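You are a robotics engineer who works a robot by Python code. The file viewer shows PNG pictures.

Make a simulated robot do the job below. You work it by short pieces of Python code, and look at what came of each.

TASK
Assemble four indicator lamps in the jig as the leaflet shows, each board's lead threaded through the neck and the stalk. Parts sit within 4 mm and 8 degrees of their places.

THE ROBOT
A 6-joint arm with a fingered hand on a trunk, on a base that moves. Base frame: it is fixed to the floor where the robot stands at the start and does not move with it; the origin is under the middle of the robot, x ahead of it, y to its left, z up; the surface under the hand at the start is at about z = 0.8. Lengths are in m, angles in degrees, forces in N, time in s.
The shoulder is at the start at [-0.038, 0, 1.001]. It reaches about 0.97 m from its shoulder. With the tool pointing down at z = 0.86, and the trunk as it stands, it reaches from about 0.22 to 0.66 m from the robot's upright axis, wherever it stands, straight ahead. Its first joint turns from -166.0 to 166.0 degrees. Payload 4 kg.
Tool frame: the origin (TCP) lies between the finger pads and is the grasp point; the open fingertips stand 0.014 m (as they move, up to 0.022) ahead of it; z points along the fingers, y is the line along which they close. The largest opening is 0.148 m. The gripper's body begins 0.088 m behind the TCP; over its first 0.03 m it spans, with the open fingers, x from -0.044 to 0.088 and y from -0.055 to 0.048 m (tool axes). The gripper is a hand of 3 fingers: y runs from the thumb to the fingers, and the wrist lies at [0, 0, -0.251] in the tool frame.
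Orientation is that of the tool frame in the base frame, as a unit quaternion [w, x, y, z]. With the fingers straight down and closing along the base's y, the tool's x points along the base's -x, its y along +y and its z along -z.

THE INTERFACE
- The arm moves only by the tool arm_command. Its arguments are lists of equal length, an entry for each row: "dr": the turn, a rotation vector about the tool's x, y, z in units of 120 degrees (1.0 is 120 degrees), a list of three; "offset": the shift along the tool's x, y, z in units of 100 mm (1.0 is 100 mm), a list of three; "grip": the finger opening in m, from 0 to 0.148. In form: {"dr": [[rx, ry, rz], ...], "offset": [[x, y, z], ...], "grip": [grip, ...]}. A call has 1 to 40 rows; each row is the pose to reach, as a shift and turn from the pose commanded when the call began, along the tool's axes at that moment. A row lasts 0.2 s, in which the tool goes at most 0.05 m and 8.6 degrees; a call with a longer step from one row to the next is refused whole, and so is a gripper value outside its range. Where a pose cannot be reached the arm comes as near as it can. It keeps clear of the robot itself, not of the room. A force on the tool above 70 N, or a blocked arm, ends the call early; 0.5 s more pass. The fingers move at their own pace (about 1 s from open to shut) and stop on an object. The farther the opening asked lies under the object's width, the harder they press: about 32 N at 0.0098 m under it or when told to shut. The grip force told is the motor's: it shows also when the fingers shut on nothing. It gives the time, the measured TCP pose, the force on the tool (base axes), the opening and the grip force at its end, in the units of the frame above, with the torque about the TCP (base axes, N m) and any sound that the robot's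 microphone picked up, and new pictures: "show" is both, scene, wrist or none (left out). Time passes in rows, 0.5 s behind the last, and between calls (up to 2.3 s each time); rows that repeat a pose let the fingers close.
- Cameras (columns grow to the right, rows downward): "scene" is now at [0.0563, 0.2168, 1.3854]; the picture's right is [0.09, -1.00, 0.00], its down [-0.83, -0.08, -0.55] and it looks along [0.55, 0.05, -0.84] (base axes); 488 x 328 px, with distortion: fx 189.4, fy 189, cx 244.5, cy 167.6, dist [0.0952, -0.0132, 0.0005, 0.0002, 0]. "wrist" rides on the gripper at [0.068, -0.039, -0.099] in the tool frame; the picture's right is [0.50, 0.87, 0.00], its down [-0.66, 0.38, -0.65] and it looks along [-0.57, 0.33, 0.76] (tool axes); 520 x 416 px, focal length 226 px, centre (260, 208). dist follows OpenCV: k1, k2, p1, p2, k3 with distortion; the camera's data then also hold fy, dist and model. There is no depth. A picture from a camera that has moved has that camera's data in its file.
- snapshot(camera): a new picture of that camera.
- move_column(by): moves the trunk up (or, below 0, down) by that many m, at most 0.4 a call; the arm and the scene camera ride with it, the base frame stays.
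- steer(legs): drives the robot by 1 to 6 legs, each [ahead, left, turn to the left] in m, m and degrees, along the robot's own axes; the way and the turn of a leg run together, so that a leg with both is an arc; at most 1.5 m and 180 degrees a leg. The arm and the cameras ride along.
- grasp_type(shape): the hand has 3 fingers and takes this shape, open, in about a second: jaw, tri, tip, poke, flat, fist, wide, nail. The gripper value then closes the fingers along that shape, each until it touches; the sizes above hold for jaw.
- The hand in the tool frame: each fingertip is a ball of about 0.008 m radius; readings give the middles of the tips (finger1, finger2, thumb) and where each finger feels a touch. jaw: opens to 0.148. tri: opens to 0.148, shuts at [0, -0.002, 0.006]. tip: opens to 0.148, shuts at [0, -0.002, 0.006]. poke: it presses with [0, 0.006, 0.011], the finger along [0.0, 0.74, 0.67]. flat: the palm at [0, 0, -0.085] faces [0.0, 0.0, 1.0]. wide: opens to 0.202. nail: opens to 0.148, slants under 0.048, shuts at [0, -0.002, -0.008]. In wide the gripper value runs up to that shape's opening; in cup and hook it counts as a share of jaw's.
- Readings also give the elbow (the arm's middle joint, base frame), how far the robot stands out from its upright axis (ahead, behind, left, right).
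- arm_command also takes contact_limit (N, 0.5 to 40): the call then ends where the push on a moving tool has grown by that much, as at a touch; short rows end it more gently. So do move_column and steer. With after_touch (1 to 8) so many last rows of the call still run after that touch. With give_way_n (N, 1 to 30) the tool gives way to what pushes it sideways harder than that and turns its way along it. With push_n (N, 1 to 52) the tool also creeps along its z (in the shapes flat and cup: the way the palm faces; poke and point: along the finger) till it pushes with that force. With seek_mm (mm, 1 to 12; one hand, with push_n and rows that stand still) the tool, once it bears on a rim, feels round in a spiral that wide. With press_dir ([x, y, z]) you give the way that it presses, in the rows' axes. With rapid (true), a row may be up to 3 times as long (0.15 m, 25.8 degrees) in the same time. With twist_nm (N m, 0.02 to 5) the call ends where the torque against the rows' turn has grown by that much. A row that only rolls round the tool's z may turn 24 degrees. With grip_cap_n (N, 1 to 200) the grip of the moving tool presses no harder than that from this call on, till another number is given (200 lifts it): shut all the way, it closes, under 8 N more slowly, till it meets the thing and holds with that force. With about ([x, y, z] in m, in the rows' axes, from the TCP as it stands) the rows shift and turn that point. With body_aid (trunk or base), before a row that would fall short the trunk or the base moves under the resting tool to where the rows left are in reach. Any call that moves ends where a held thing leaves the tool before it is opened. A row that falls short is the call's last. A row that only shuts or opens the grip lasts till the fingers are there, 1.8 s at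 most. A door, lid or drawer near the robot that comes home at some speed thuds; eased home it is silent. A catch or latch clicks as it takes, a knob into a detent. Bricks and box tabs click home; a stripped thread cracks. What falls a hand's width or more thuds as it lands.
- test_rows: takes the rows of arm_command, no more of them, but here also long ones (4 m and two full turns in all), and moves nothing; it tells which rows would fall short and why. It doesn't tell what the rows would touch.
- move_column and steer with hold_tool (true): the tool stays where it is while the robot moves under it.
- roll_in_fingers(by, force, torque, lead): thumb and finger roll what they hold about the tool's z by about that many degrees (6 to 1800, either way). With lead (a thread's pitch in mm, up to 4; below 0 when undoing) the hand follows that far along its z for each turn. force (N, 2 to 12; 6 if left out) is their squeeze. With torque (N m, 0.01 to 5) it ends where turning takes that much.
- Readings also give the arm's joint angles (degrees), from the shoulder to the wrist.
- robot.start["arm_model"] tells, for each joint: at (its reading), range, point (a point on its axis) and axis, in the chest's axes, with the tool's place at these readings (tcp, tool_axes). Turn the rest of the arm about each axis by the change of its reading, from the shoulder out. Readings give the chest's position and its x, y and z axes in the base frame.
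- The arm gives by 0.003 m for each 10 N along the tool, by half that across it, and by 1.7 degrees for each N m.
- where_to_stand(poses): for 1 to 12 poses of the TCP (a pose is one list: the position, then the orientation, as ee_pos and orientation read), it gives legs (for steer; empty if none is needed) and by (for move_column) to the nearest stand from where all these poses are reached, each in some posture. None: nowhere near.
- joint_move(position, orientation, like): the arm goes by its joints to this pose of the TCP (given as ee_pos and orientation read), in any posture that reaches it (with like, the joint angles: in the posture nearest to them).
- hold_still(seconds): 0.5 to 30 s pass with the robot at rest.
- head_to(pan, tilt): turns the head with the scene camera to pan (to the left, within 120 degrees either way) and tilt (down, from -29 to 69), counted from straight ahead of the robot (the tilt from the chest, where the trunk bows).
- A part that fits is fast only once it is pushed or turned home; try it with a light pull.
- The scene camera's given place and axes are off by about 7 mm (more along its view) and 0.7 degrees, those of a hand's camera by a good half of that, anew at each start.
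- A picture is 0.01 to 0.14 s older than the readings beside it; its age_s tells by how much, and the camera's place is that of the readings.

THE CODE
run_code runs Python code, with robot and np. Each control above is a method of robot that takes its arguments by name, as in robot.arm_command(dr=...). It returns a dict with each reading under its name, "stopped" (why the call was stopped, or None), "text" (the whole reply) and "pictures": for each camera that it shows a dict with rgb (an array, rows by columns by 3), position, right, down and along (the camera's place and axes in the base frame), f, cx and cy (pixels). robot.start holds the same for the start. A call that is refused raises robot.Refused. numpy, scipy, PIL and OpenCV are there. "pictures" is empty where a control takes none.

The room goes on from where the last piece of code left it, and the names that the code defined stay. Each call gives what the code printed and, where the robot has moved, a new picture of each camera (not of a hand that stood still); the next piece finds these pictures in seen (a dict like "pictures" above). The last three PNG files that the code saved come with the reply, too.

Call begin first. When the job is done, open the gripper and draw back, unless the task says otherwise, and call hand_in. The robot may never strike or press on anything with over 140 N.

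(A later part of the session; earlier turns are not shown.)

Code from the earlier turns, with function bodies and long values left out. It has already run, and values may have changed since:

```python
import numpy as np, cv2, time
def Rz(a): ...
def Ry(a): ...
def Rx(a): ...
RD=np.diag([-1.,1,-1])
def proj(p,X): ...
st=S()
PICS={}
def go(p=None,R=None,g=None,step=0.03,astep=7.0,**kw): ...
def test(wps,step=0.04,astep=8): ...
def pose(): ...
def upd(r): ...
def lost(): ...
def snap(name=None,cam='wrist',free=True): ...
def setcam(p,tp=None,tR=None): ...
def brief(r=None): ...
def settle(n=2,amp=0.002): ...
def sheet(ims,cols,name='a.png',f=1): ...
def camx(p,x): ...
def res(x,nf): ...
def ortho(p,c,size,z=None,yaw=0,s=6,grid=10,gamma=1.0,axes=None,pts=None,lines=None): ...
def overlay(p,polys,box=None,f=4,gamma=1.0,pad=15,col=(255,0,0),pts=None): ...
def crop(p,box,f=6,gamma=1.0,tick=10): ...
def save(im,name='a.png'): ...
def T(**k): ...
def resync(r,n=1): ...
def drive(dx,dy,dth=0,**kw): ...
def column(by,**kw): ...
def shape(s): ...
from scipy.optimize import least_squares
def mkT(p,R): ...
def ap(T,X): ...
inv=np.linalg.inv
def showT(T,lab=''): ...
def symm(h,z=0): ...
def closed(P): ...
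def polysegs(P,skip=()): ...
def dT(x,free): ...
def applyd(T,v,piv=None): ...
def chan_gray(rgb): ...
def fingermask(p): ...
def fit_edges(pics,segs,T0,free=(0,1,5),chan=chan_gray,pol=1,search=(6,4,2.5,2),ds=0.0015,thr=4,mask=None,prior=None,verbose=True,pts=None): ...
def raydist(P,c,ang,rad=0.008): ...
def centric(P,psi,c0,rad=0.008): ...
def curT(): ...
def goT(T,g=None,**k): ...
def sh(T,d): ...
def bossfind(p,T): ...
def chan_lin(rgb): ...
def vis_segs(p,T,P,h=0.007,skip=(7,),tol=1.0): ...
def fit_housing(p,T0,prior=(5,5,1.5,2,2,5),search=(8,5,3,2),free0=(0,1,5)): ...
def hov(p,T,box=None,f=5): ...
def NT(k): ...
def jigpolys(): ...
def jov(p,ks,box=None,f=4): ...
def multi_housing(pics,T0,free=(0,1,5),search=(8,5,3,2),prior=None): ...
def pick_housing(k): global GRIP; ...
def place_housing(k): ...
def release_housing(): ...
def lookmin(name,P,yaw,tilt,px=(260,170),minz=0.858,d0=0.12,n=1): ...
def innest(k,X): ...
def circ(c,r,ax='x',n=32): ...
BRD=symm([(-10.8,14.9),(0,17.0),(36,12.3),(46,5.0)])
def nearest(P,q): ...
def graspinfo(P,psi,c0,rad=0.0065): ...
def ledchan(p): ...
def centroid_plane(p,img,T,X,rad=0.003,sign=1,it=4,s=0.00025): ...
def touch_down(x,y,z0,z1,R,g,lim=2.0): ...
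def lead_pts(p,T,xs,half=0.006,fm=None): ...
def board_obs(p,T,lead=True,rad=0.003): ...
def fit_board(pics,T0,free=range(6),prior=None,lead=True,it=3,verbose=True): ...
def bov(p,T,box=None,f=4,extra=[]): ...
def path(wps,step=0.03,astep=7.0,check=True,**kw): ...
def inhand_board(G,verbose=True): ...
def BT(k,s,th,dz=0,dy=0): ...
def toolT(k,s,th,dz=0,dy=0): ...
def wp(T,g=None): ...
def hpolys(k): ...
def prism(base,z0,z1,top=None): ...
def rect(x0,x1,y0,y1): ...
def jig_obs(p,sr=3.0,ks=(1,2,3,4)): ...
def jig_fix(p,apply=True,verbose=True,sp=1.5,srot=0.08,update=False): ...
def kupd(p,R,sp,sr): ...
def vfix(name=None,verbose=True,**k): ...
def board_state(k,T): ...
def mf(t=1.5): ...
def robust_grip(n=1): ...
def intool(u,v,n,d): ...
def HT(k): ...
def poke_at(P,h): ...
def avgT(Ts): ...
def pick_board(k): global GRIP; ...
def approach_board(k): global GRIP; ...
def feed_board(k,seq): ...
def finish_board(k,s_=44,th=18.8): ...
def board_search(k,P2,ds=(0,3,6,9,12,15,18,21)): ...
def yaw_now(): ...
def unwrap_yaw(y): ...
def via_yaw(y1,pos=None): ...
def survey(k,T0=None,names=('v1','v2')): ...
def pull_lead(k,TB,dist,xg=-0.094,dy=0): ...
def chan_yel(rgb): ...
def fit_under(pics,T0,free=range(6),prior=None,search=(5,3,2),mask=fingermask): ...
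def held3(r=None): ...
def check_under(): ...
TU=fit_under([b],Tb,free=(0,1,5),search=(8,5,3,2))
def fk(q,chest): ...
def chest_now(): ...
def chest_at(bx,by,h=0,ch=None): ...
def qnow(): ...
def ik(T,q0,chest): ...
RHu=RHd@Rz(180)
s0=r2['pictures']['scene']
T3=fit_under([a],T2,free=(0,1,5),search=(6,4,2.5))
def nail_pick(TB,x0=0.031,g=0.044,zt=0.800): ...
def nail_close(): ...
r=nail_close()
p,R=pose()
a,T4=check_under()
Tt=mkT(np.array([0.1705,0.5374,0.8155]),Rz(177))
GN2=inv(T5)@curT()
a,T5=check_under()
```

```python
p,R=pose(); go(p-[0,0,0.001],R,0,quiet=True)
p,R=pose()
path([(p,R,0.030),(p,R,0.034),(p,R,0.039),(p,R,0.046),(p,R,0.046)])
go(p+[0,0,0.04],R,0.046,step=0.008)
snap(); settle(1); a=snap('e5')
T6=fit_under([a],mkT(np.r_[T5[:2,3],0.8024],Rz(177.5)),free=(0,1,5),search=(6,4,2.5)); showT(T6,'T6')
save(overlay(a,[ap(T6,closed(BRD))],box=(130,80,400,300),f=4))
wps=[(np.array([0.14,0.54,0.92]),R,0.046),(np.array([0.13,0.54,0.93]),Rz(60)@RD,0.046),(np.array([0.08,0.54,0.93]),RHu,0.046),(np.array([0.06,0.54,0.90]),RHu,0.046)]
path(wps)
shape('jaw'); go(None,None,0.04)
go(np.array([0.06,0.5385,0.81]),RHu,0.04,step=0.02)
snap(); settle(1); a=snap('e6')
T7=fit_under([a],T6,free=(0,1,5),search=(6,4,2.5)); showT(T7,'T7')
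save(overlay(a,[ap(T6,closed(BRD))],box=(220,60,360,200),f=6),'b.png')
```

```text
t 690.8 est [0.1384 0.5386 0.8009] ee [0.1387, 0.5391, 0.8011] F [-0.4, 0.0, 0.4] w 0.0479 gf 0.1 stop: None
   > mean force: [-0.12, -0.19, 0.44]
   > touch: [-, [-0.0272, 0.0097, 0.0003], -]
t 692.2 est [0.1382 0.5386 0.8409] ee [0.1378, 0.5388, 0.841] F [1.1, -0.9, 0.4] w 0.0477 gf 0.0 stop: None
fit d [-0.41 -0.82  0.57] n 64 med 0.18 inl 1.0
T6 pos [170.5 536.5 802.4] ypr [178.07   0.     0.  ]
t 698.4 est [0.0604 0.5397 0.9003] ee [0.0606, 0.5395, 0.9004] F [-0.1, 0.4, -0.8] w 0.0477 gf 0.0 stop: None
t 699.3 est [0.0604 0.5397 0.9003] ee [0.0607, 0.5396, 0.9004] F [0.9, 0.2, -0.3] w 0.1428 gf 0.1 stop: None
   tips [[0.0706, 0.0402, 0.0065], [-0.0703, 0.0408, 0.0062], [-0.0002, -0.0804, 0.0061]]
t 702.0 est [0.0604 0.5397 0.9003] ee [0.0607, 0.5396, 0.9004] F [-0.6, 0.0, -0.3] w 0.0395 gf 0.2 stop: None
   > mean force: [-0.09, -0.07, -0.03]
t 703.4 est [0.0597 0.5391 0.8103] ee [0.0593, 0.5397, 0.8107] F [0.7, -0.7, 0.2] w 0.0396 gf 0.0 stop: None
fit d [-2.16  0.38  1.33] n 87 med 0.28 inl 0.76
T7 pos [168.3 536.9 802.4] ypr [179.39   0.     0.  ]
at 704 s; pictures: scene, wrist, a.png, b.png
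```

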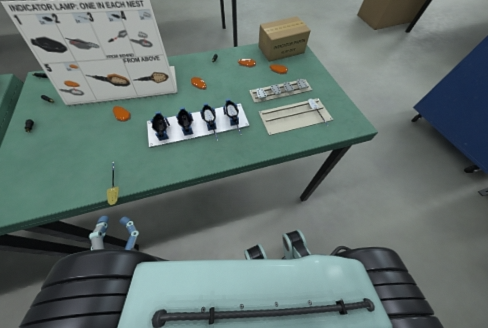

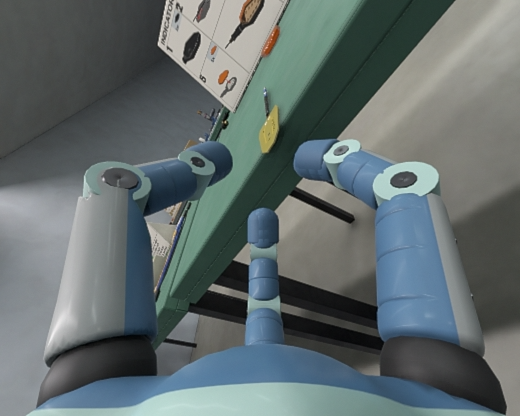

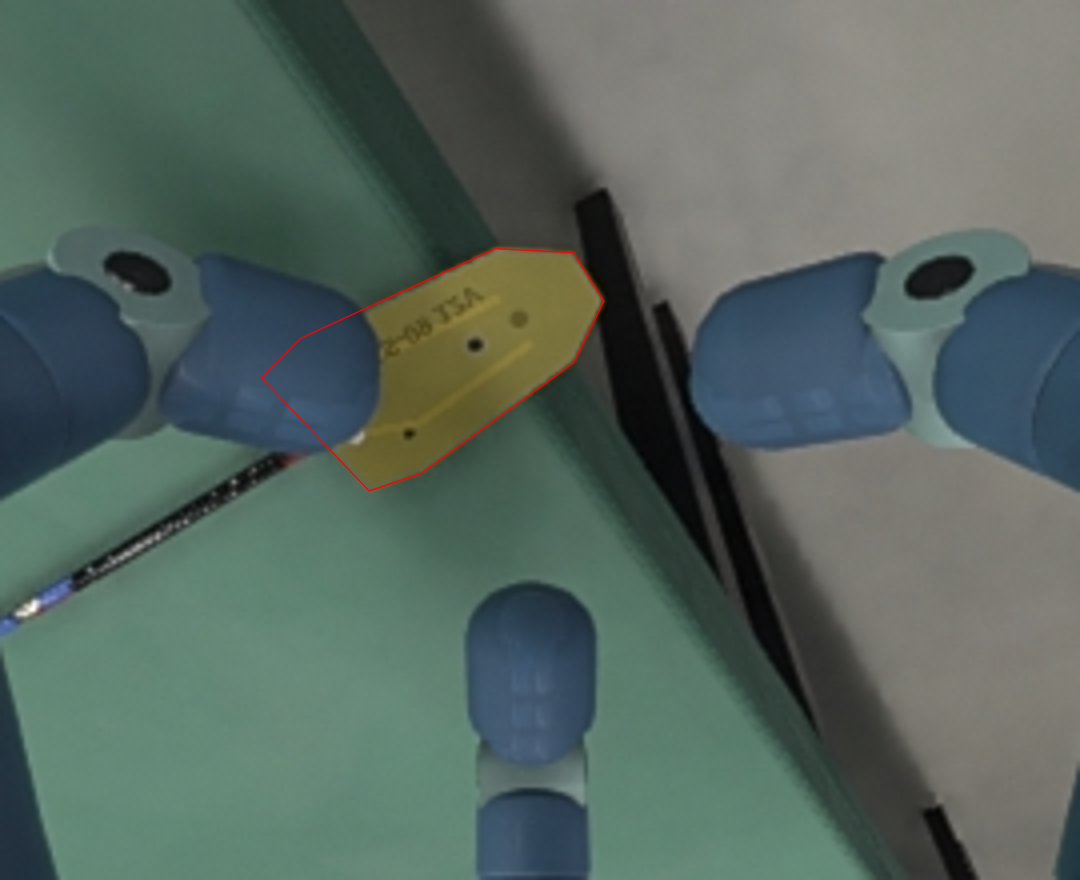

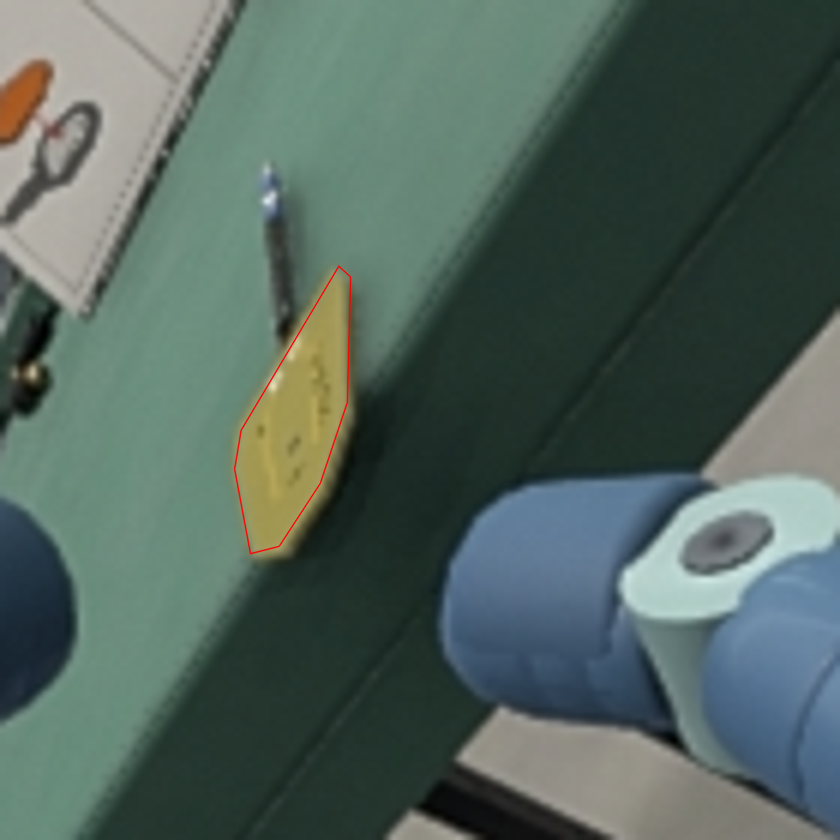

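```python
go(np.array([0.098,0.538,0.801]),RHu,0.04,step=0.006,contact_limit=3)
snap(); a=snap('e7')
T7=fit_under([a],T6,free=(0,1,5),search=(6,4,2.5)); showT(T7,'T7')
assert np.linalg.norm(T7[:2,3]-T6[:2,3])<0.005
go(np.array([0.128,0.538,0.8005]),RHu,0.04,step=0.004,contact_limit=2.5)
snap(); a=snap('e8')
T8=fit_under([a],T6,free=(2,1,5),search=(6,4,2.5)); showT(T8,'T8'); print(pose()[0])
save(overlay(a,[ap(T6,closed(BRD))],box=(180,80,380,280),f=5),'b.png')
```

```text
t 706.4 est [0.0981 0.5378 0.8014] ee [0.0987, 0.5371, 0.8028] F [-0.2, 0.1, -0.5] w 0.0396 gf 0.0 stop: None
fit d [-3.29 -0.33  1.88] n 86 med 0.41 inl 0.77
T7 pos [167.2 536.2 802.4] ypr [179.95   0.     0.  ]
t 708.4 est [0.1279 0.538  0.8007] ee [0.1273, 0.5382, 0.8014] F [-0.2, -0.2, 0.4] w 0.0396 gf 0.0 stop: None
fit d [0.16 0.38 1.7 ] n 86 med 0.29 inl 0.77
T8 pos [170.5 536.9 802.6] ypr [179.77   0.     0.  ]
[0.1279 0.5381 0.8006]
at 708 s; pictures: scene, wrist, b.png
```

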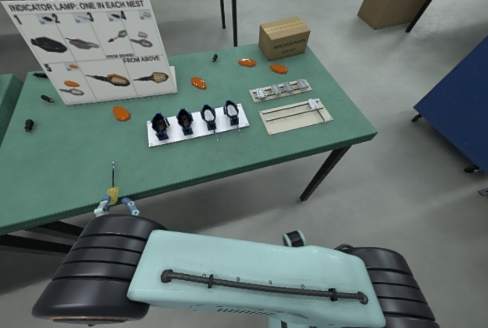

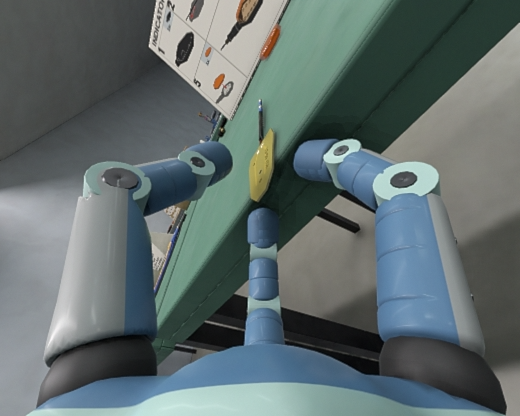

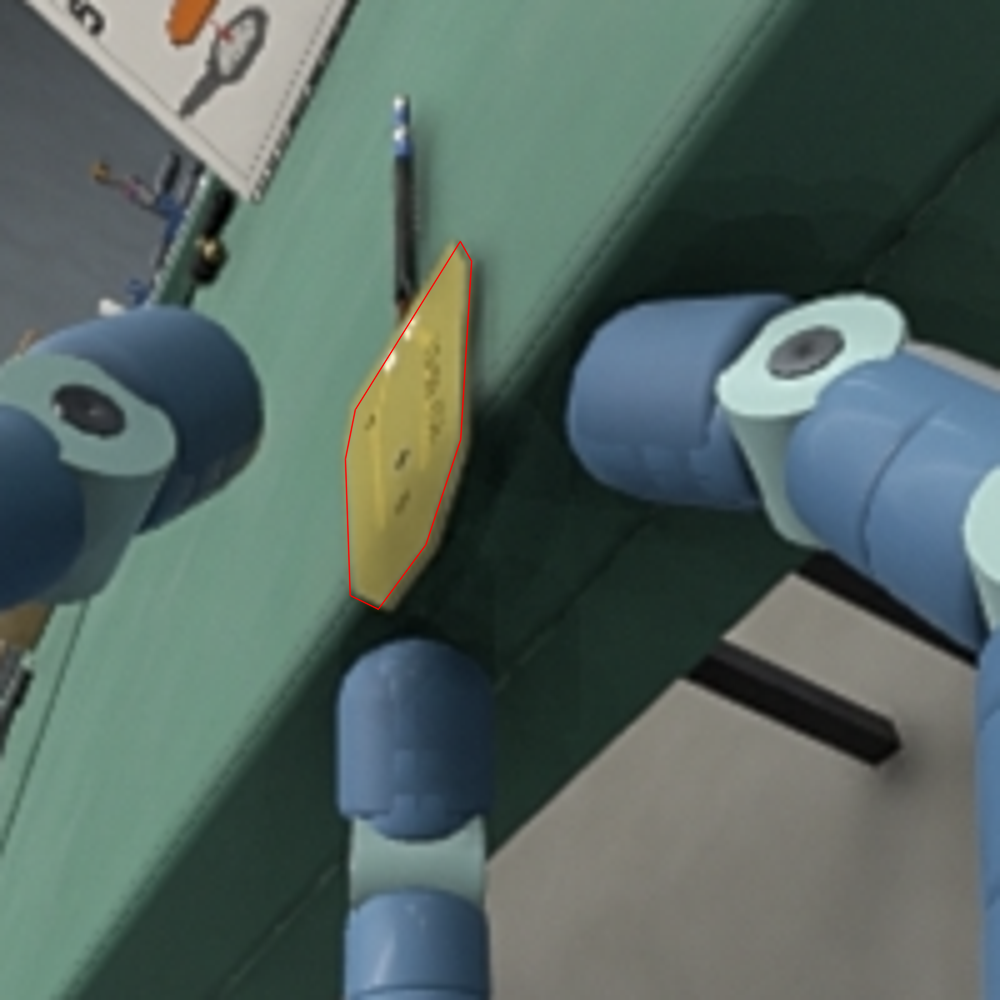

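```python
p,R=pose()
path([(p,R,g) for g in (0.033,0.026,0.02,0.016,0.012)],grip_cap_n=12); a1=snap(); print(st.r['fingertips'],st.r.get('touch'))
path([(p,R,g) for g in (0.008,0.004,0,0,0,0)],grip_cap_n=12); a2=snap(); print(st.r['fingertips'],st.r.get('touch'))
sheet([overlay(a,[ap(T6,closed(BRD))],box=(180,80,380,280),f=4) for a in (a1,a2)],2)
```

```text
t 711.7 est [0.1279 0.5381 0.8006] ee [0.1271, 0.5381, 0.8015] F [-0.4, 0.0, -1.1] w 0.0124 gf 5.4 stop: None
   > mean force: [-0.21, -0.05, 0.0]
   > touch: [-, -, [-0.0002, -0.0041, 0.0041]]
[[0.0061, 0.003, 0.0022], [-0.0067, 0.0034, 0.0032], [-0.0005, -0.0108, 0.004]] [None, None, [-0.0002, -0.0041, 0.0041]]
t 713.0 est [0.1279 0.5381 0.8006] ee [0.1271, 0.5381, 0.8015] F [-0.1, 0.5, -0.3] w 0.0083 gf 8.6 stop: None
   > mean force: [0.04, -0.02, 0.02]
   > touch: [-, -, [-0.0015, -0.0037, 0.0045]]
[[0.0062, 0.002, 0.0039], [-0.0076, 0.0028, 0.004], [0.0001, -0.0101, 0.0042]] [None, None, [-0.0015, -0.0037, 0.0045]]
at 713 s; pictures: scene, wrist, a.png
```

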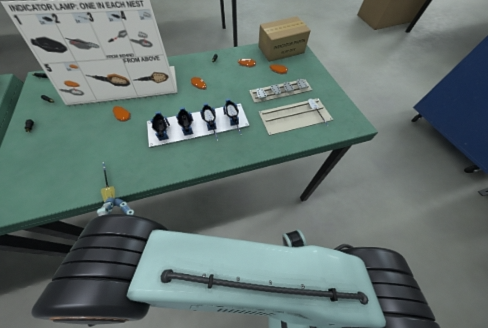

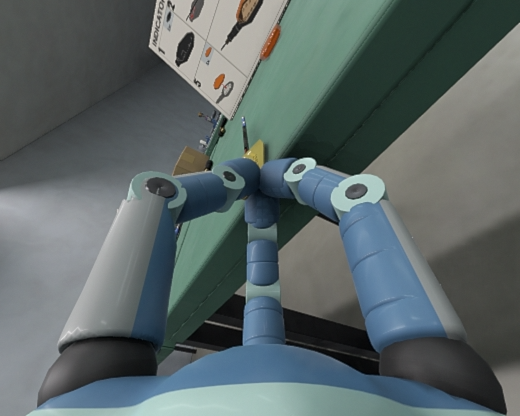

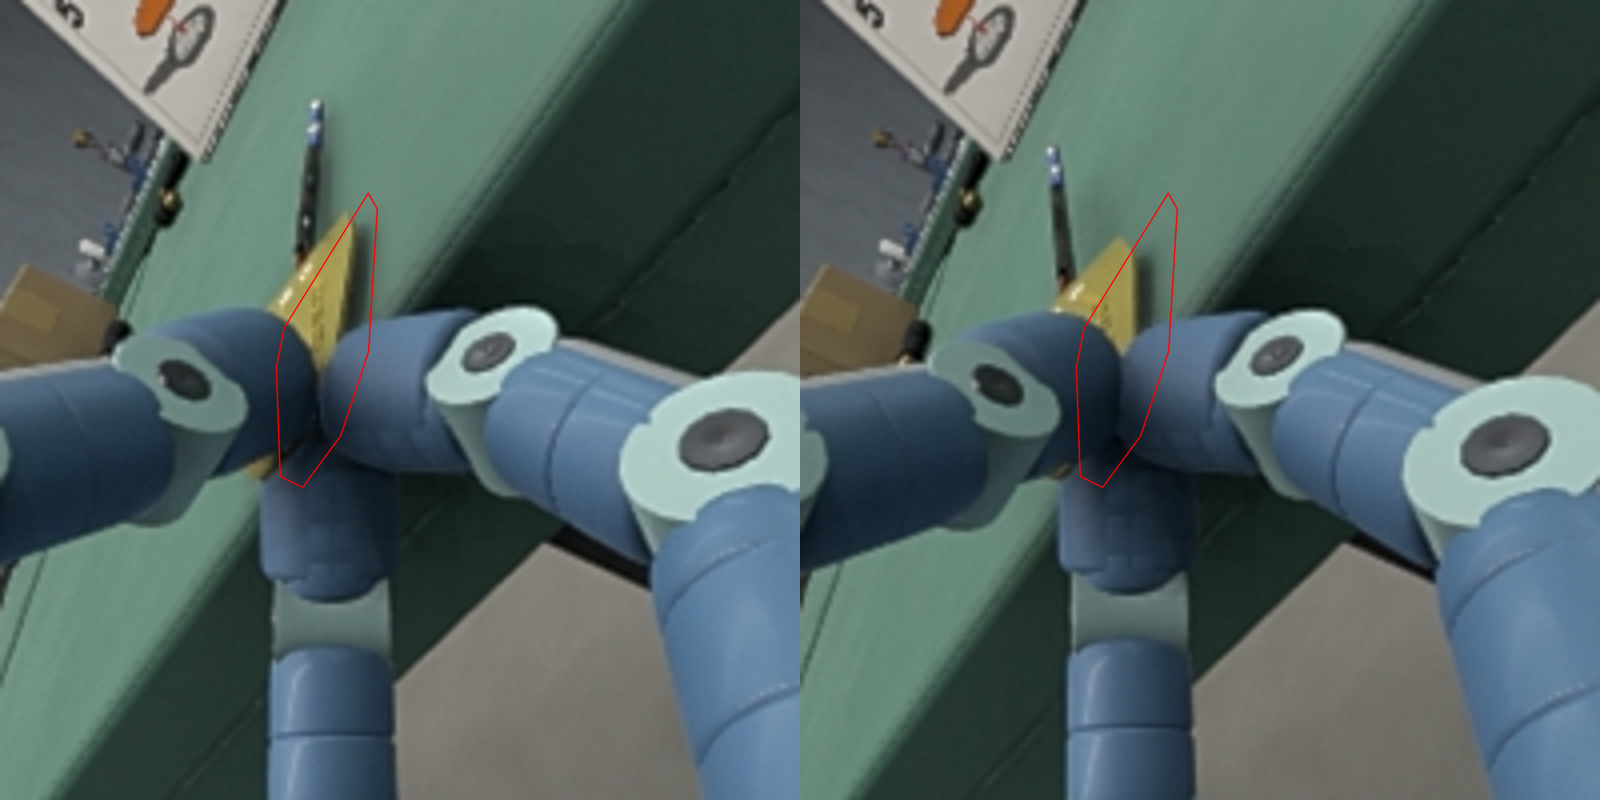

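```python
p,R=pose()
go(p+[0,0,0.022],R,0,step=0.004); a3=snap(); s3=snap(cam='scene'); print(st.r['fingertips'],st.r.get('touch'))
sheet([crop(a2,(180,80,340,240),f=5),crop(a3,(180,80,340,240),f=5)],2)
save(crop(s3,(70,130,160,230),f=8),'b.png')
```

```text
t 714.7 est [0.128  0.538  0.8224] ee [0.1282, 0.5379, 0.822] F [0.1, 1.4, 0.2] w 0.0079 gf 8.5 stop: None
   > touch: [-, -, [-0.0019, -0.0036, 0.0037]]
[[0.0054, 0.0014, 0.004], [-0.0076, 0.0028, 0.004], [0.0001, -0.0101, 0.0042]] [None, None, [-0.0019, -0.0036, 0.0037]]
at 715 s; pictures: scene, wrist, a.png, b.png
```

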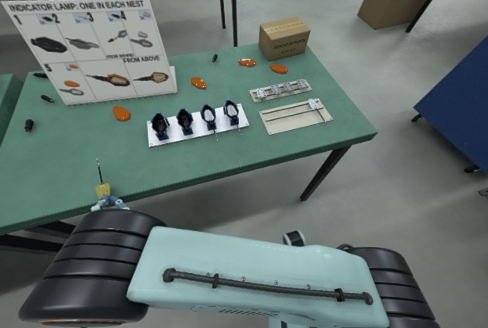

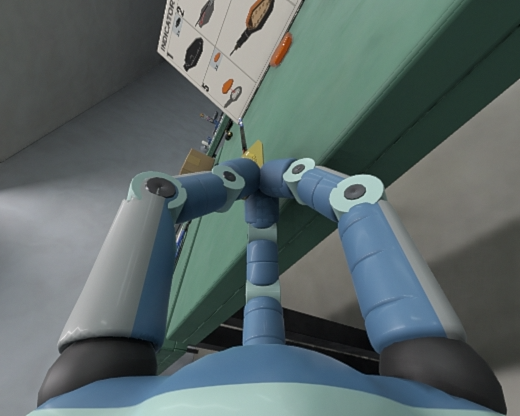

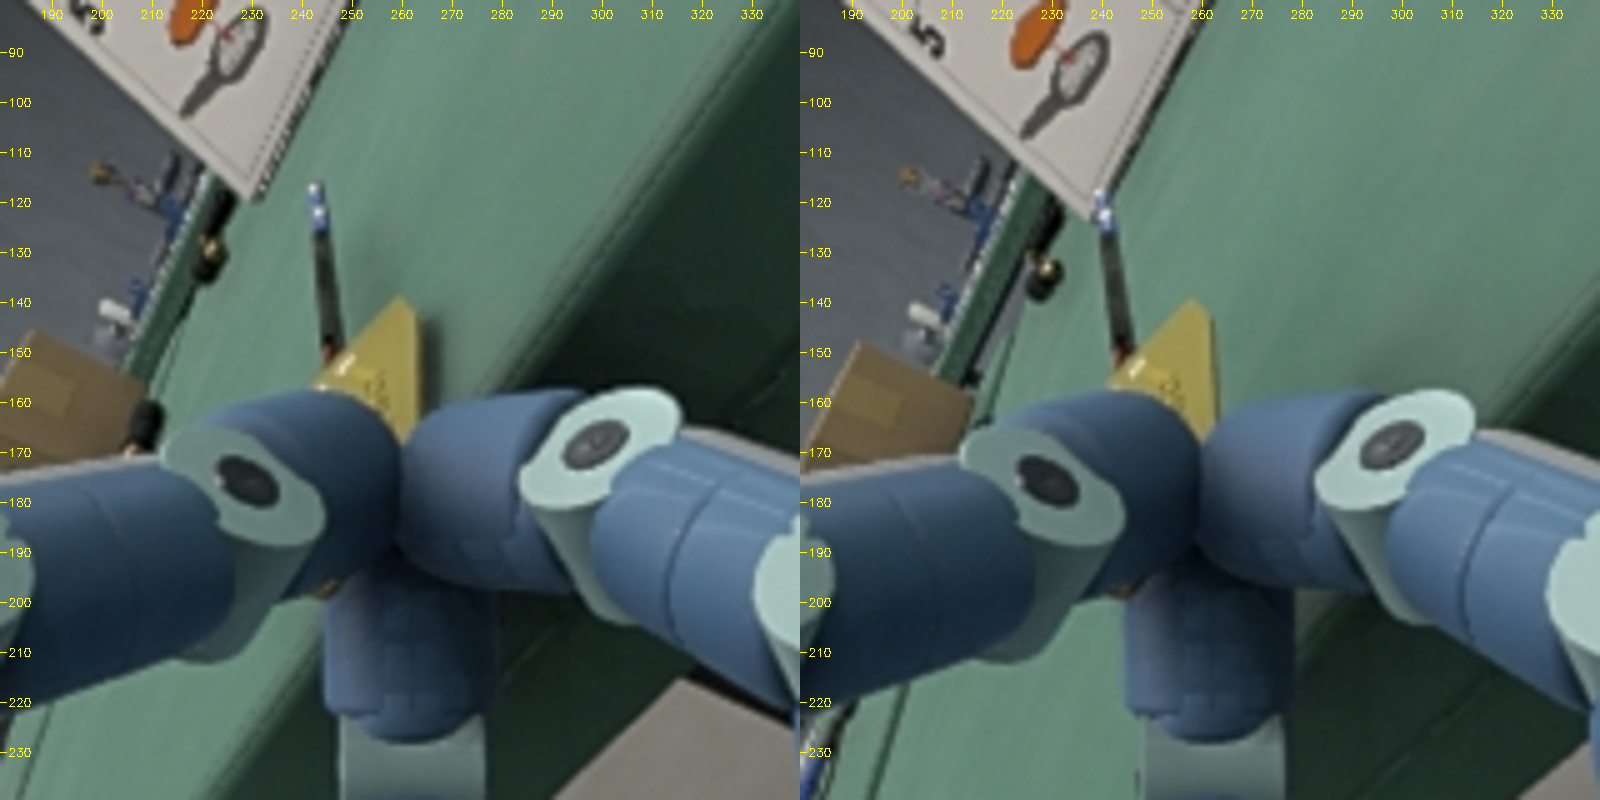

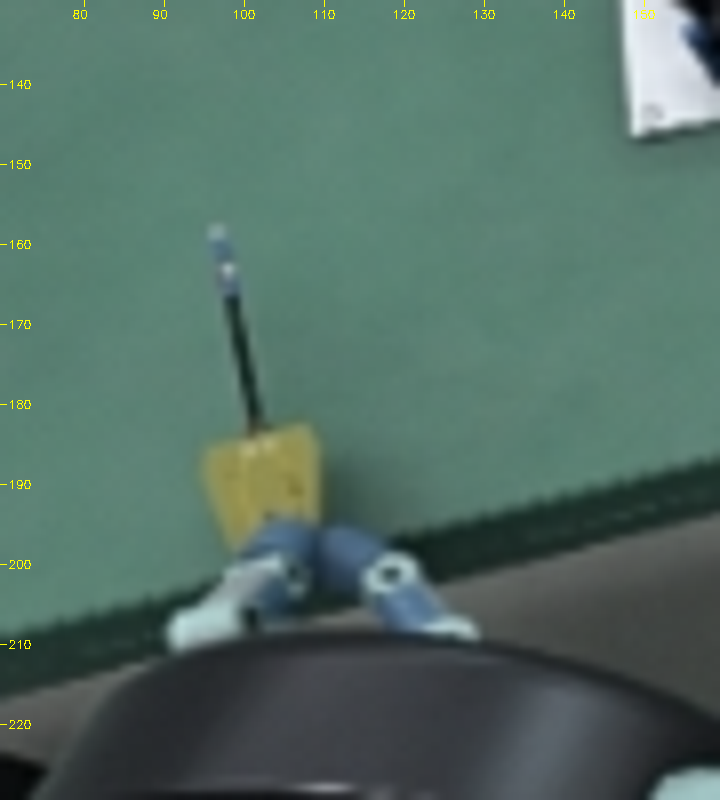

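```python
Tc=curT()
# calibrate the scene offset with the resting board (s0 <-> TU)
LE=np.array([-0.112,0,-0.001]); 
off=np.array([70+256/6-0.5,140+130/6-0.5])-proj(s0,ap(TU,LE))[0]; print(off)
a8=PICS['e8']; print(proj(a8,ap(T6,LE)),(180+401/5-.5,80+96/5-.5))
obs=[(a3,LE,(239.5,117.5),1),(a3,[-0.0108,0.0149,0],(258,139.3),1),(a3,[0,0.017,0],(262,142.5),0.7),(a3,[-0.0108,0,-0.001],(244.5,151.5),0.5),
     (s3,LE,np.array((96.5,157.7))-off,0.7),(s3,[-0.0108,0.0149,0],np.array((108.3,182.5))-off,0.5),(s3,[-0.0108,-0.0149,0],np.array((95.5,185.3))-off,0.5)]
T0=T6.copy(); T0[2,3]+=0.022
def f(x):
    T=applyd(T0,x); r=[(proj(p,ap(T,X))[0]-uv)*w for p,X,uv,w in obs]
    q=np.ravel(ap(inv(T)@Tc,[-0.0038,-0.0037,0.004]))*1e3
    return np.r_[np.concatenate(r),(q[2]+0.8)*1.0,(q[0]-38)*0.3]
sol=least_squares(f,np.zeros(6)); print(sol.x.round(1),sol.fun.round(1)); TH=applyd(T0,sol.x); showT(TH); BinT=inv(Tc)@TH
print('lead end',ap(TH,LE),'in tool',ap(BinT,LE)); print(ap(BinT,BRD).round(4))
```

```text
[-1.8779 -2.2902]
[[261.9448 101.8244]] (259.7, 98.7)
[ 2.1 10.7  6.2 15.4 -3.2  8.4] [-0.3 -0.2  0.2 -0.2  0.1 -0.   0.3  1.5  0.3 -0.1 -0.  -0.1  0.2 -0.  -0.5  0.9]
 pos [172.6 547.2 830.6] ypr [-173.97    3.74  -15.3 ]
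lead end [[0.2838 0.5592 0.8369]] in tool [[-0.0243 -0.0139  0.1554]]
[[-0.0258 -0.0125  0.0531]
 [-0.0264 -0.0124  0.0421]
 [-0.0175 -0.009   0.0071]
 [-0.0093 -0.0064 -0.0018]
 [ 0.0003 -0.0038 -0.0005]
 [ 0.006  -0.0025  0.0104]
 [ 0.0061 -0.0035  0.0467]
 [ 0.0027 -0.0047  0.0571]]
at 715 s; pictures: none, as the robot has not moved
```

```python
def bpose(roll,hd,z,tipxy=(0.1265,0.5425),pitch=0):
    R=Rz(hd)@Ry(pitch)@Rx(roll); return mkT(np.r_[tipxy,z]-R@[0.046,0,0],R)
seq=[[(-30,185),(-45,184),(-70,183)],[(-95,182),(-120,180)],[(-150,178),(-180,177)]]
allw=[[wp(bpose(r_,h_,0.827,pitch=2)@inv(BinT),0) for r_,h_ in s_] for s_ in seq]
print(test(sum(allw,[]),astep=8))
ims=[]
for w_ in allw:
    r=path(w_,astep=4); a=snap(); ims.append(crop(a,(180,80,340,240),f=4)); print(r['fingertips'],r['joint angles'])
    if r['stopped'] or r.get('touch') is None or all(x is None for x in r['touch']): break
sheet(ims,3)
s3=snap(cam='scene'); save(crop(s3,(70,130,160,230),f=8),'b.png')
```

```text
every row is in reach
fingertips at the last pose, as now bent (base frame): [[0.132, 0.554, 0.832], [0.132, 0.543, 0.836], [0.133, 0.546, 0.822]]
t 718.1 est [0.1274 0.5441 0.8204] ee [0.128, 0.544, 0.8206] F [-0.8, 0.4, -0.5] w 0.008 gf 8.7 stop: None
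   > touch: [-, -, [-0.0021, -0.0044, 0.0036]]
[[0.0054, 0.0014, 0.004], [-0.0076, 0.0028, 0.004], [0.0001, -0.0101, 0.0042]] [-68.4, 57.1, 0.0, 95.7, -113.2, 84.4, 29.2]
t 721.1 est [0.127  0.5486 0.8238] ee [0.1272, 0.5486, 0.8236] F [-0.3, -0.7, -0.6] w 0.008 gf 8.1 stop: None
   > touch: [-, -, [-0.0022, -0.0029, 0.0044]]
[[0.0054, 0.0014, 0.004], [-0.0076, 0.0028, 0.004], [0.0001, -0.0101, 0.0042]] [-68.0, 57.1, 0.0, 97.6, -117.6, 85.4, 81.0]
t 724.6 est [0.1275 0.5484 0.831 ] ee [0.1282, 0.5486, 0.8313] F [0.0, -0.2, 0.2] w 0.0082 gf 8.3 stop: None
   > touch: [-, -, [-0.0017, -0.0037, 0.0055]]
[[0.0054, 0.0014, 0.004], [-0.0076, 0.0028, 0.004], [0.0001, -0.0101, 0.0042]] [-67.5, 60.5, 0.0, 95.5, -120.8, 92.9, 142.1]
at 725 s; pictures: scene, wrist, a.png, b.png
```

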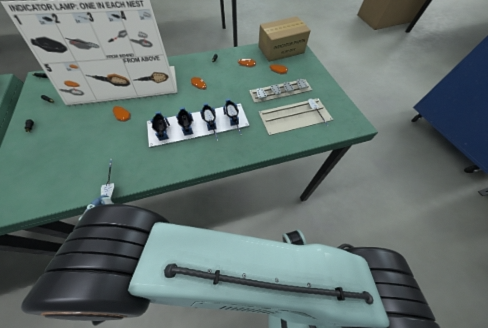

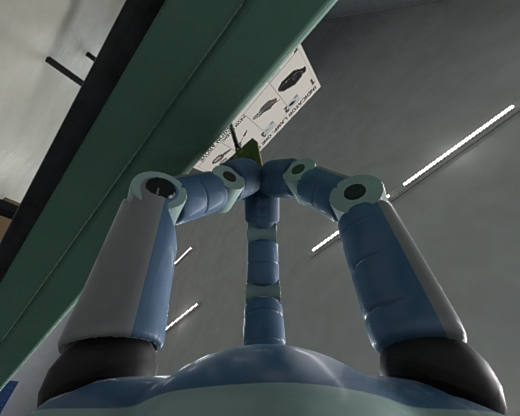

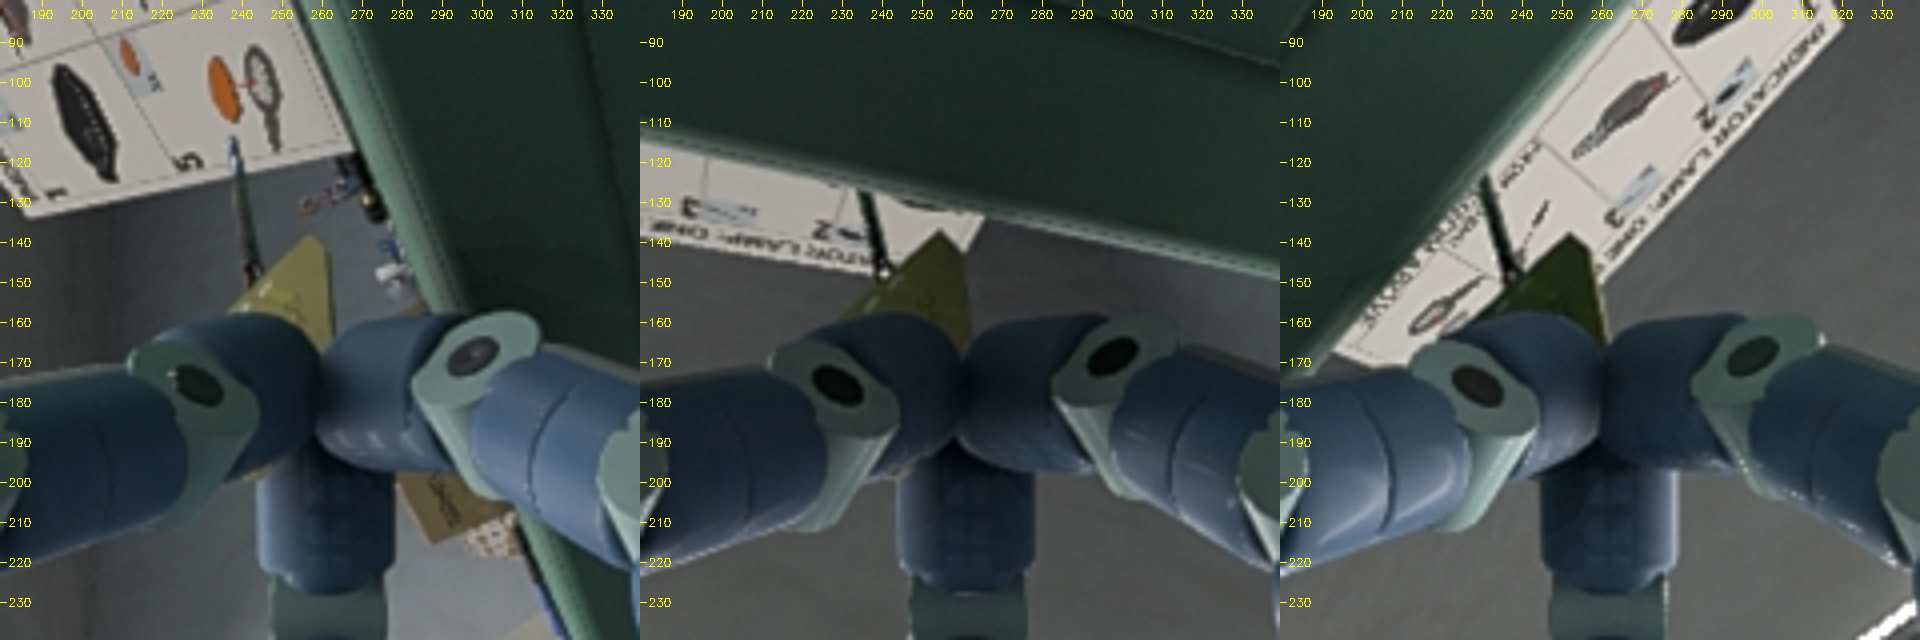

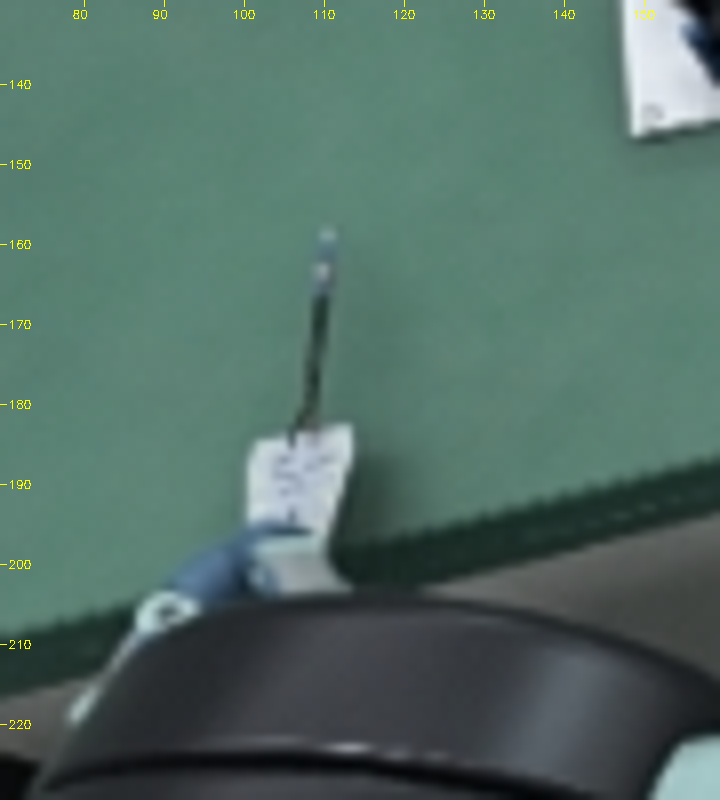

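```python
pp=np.ravel(ap(curT(),[-0.0038,-0.0037,0.004])); print(pp)
p,R=pose(); r=go(p+[0.001,0,0.8025-pp[2]],R,0,step=0.004,contact_limit=2.5)
s4=snap(cam='scene')
p,R=pose()
path([(p,R,g) for g in (0.008,0.011,0.015,0.02,0.026,0.032,0.032)])
s5=snap(cam='scene')
go(p-R[:,2]*0.04,R,0.032,step=0.008)
s6=snap(cam='scene')
sheet([crop(s_,(70,130,160,230),f=6) for s_ in (s4,s5,s6)],3)
```

```text
[0.1316 0.5444 0.8283]
t 726.4 est [0.1281 0.5486 0.805 ] ee [0.1281, 0.5485, 0.8056] F [-1.1, 0.3, 0.6] w 0.0082 gf 8.2 stop: None
   > touch: [-, -, [-0.0023, -0.004, 0.0037]]
t 728.9 est [0.1281 0.5486 0.805 ] ee [0.1279, 0.5486, 0.8058] F [-1.0, 0.0, 0.6] w 0.0317 gf 0.0 stop: None
   > mean force: [-0.14, -0.18, -0.09]
t 730.4 est [0.0885 0.5449 0.8028] ee [0.089, 0.5443, 0.8033] F [-0.6, -0.1, -0.6] w 0.0315 gf 0.1 stop: None
at 730 s; pictures: scene, wrist, a.png
```

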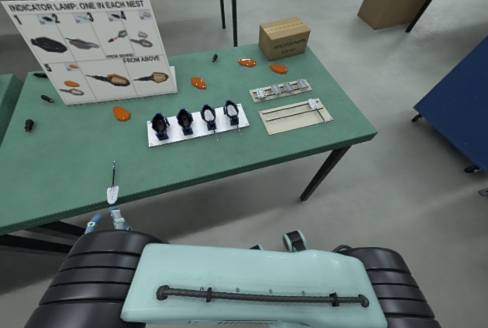

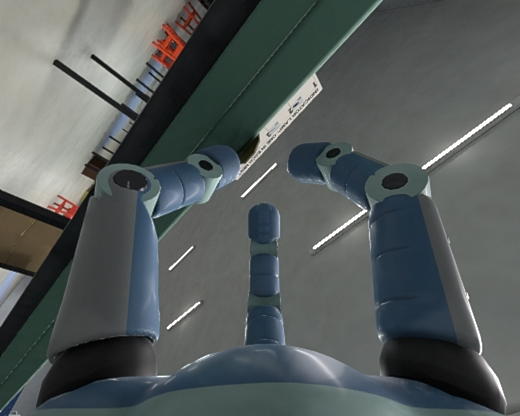

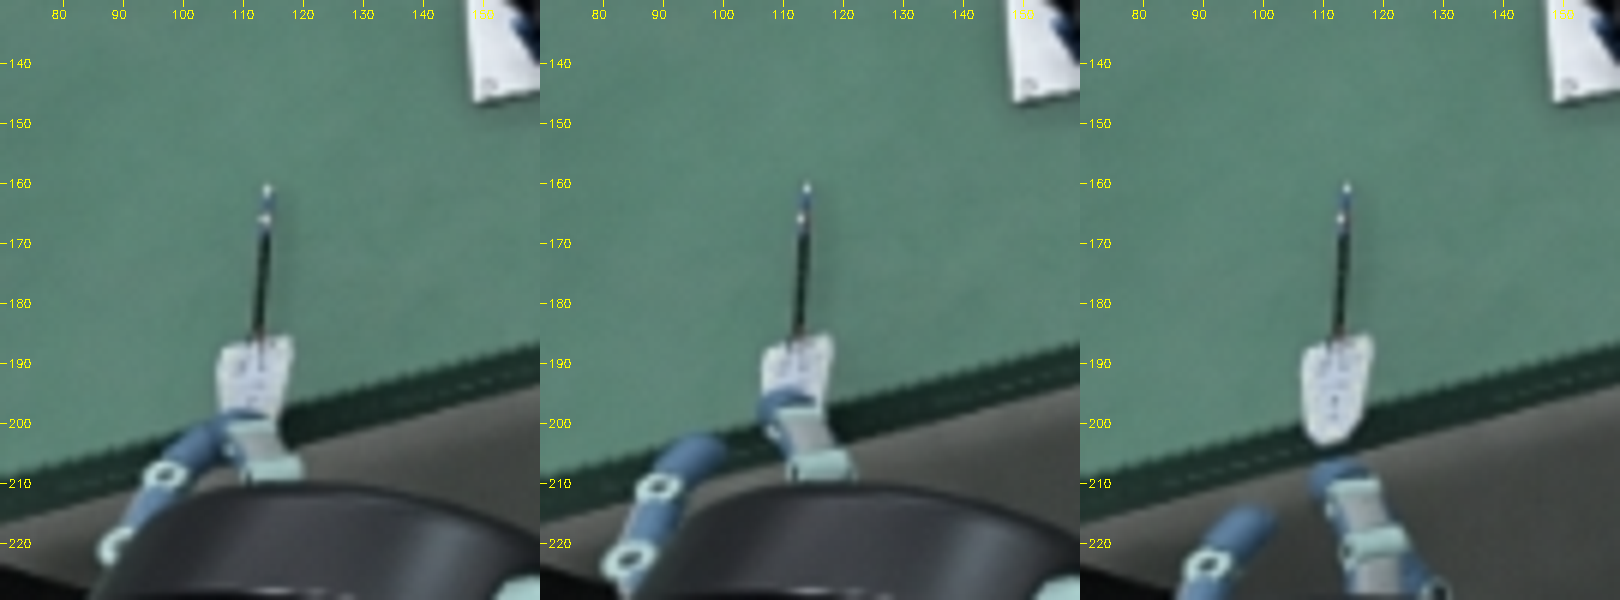

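```python
p,R=pose()
wps=[(np.array([0.06,0.545,0.81]),R,0.044),(np.array([0.06,0.545,0.90]),RHu@Rz(90),0.044),(np.array([0.06,0.54,0.92]),RHu,0.044)]
path(wps)
Tg=mkT(np.array([0.172,0.539,0.8016]),Rz(176)); Rn=Tg[:3,:3]@Rz(30)@Rx(180); pn=np.ravel(ap(Tg,[0.031,0,0.05]))
path([(np.array([0.08,0.54,0.93]),RHu,0.044),(np.array([0.13,0.54,0.93]),Rz(60)@RD,0.044),(pn+[0,0,0.03],Rn,0.044)])
shape('nail'); go(None,None,0.044); go(pn,Rn,0.044)
snap(); settle(1); a=snap('e9')
save(bov(a,Tg,box=(130,80,400,300),f=4))
```

```text
t 735.9 est [0.0595 0.5393 0.9197] ee [0.0594, 0.5391, 0.9196] F [-0.4, 0.0, 0.7] w 0.0432 gf 0.0 stop: None
t 740.3 est [0.1406 0.5421 0.8823] ee [0.1404, 0.5424, 0.8826] F [-0.4, 0.3, 0.2] w 0.0433 gf 0.1 stop: None
t 741.2 est [0.1406 0.5421 0.8823] ee [0.1403, 0.5424, 0.8828] F [0.0, 0.0, 0.1] w 0.1413 gf 0.0 stop: None
   tips [[0.0696, 0.0406, 0.0068], [-0.0701, 0.0399, 0.0073], [0.0, -0.0818, 0.0057]]
t 743.9 est [0.1406 0.5421 0.8823] ee [0.1403, 0.5424, 0.8828] F [-0.5, -0.1, -0.3] w 0.0406 gf 0.1 stop: None
   > mean force: [-0.03, 0.06, -0.12]
t 744.9 est [0.1412 0.5409 0.8515] ee [0.1413, 0.5407, 0.8514] F [0.4, -0.4, 0.4] w 0.0417 gf 0.1 stop: None
at 746 s; pictures: scene, wrist, a.png
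```

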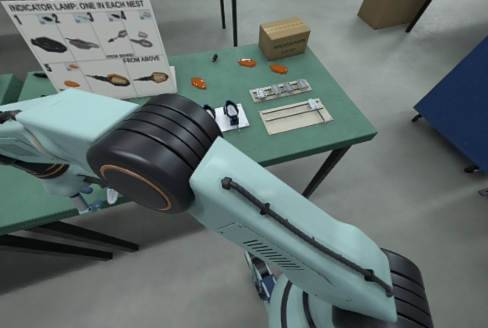

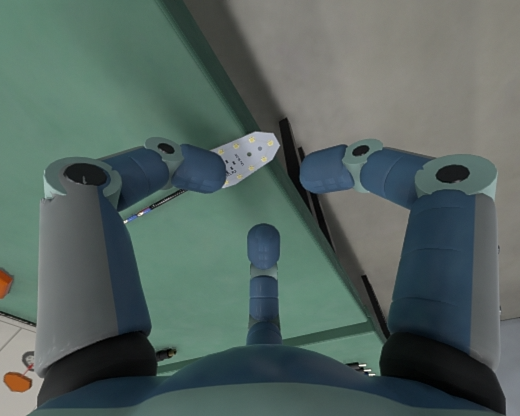

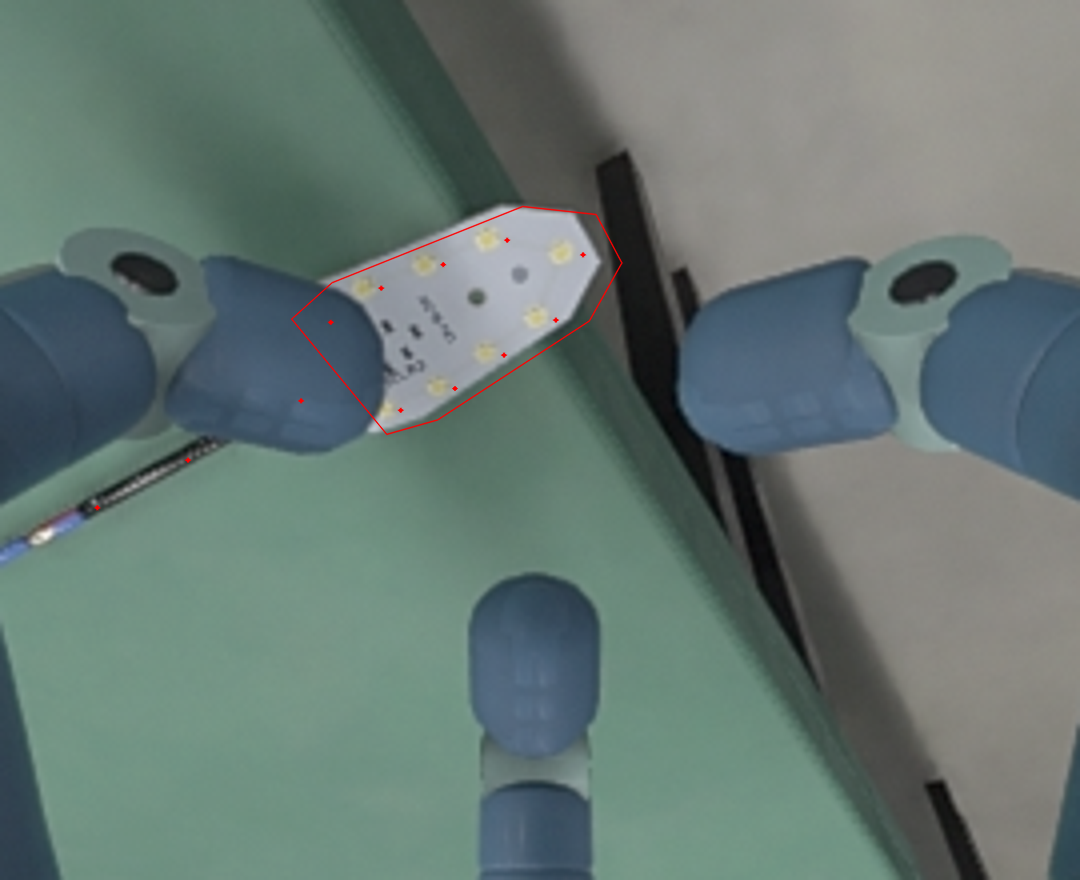

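```python
Tg2=Tg.copy(); Tg2[:3,3]+=[0.0035,-0.001,0]
T9=fit_board([a],Tg2,free=(0,1,5)); 
if isinstance(T9,tuple): T9=T9[0]
showT(T9,'T9')
save(bov(a,T9,box=(130,80,400,300),f=4),'b.png')
assert np.linalg.norm(T9[:2,3]-Tg2[:2,3])<0.004
r=nail_pick(T9,x0=0.030,g=0.046)
print(r['fingertips'],r.get('touch'))
a=snap('e10'); save(bov(a,T9,box=(130,100,400,320),f=4))
```

```text
board fit [-0.88 -0.8   0.64] leds [8] lead [9] rms 0.21
T9 pos [174.6 537.2 801.6] ypr [176.64   0.     0.  ]
t 748.0 est [0.1447 0.539  0.8037] ee [0.1448, 0.5389, 0.8023] F [-1.4, -1.0, -0.2] w 0.0469 gf 0.1 stop: None
t 749.4 est [0.1447 0.539  0.7986] ee [0.1447, 0.539, 0.7985] F [-0.8, 0.2, 2.3] w 0.047 gf 0.1 stop: None
   > mean force: [-0.08, 0.21, 1.05]
   > touch: [-, [-0.0215, 0.0148, 0.0001], [0.0015, -0.0274, -0.0009]]
[[0.0268, 0.0147, -0.0079], [-0.027, 0.0156, -0.0086], [-0.0001, -0.0304, -0.0075]] [None, [-0.0215, 0.0148, 0.0001], [0.0015, -0.0274, -0.0009]]
at 749 s; pictures: scene, wrist, b.png, a.png
```

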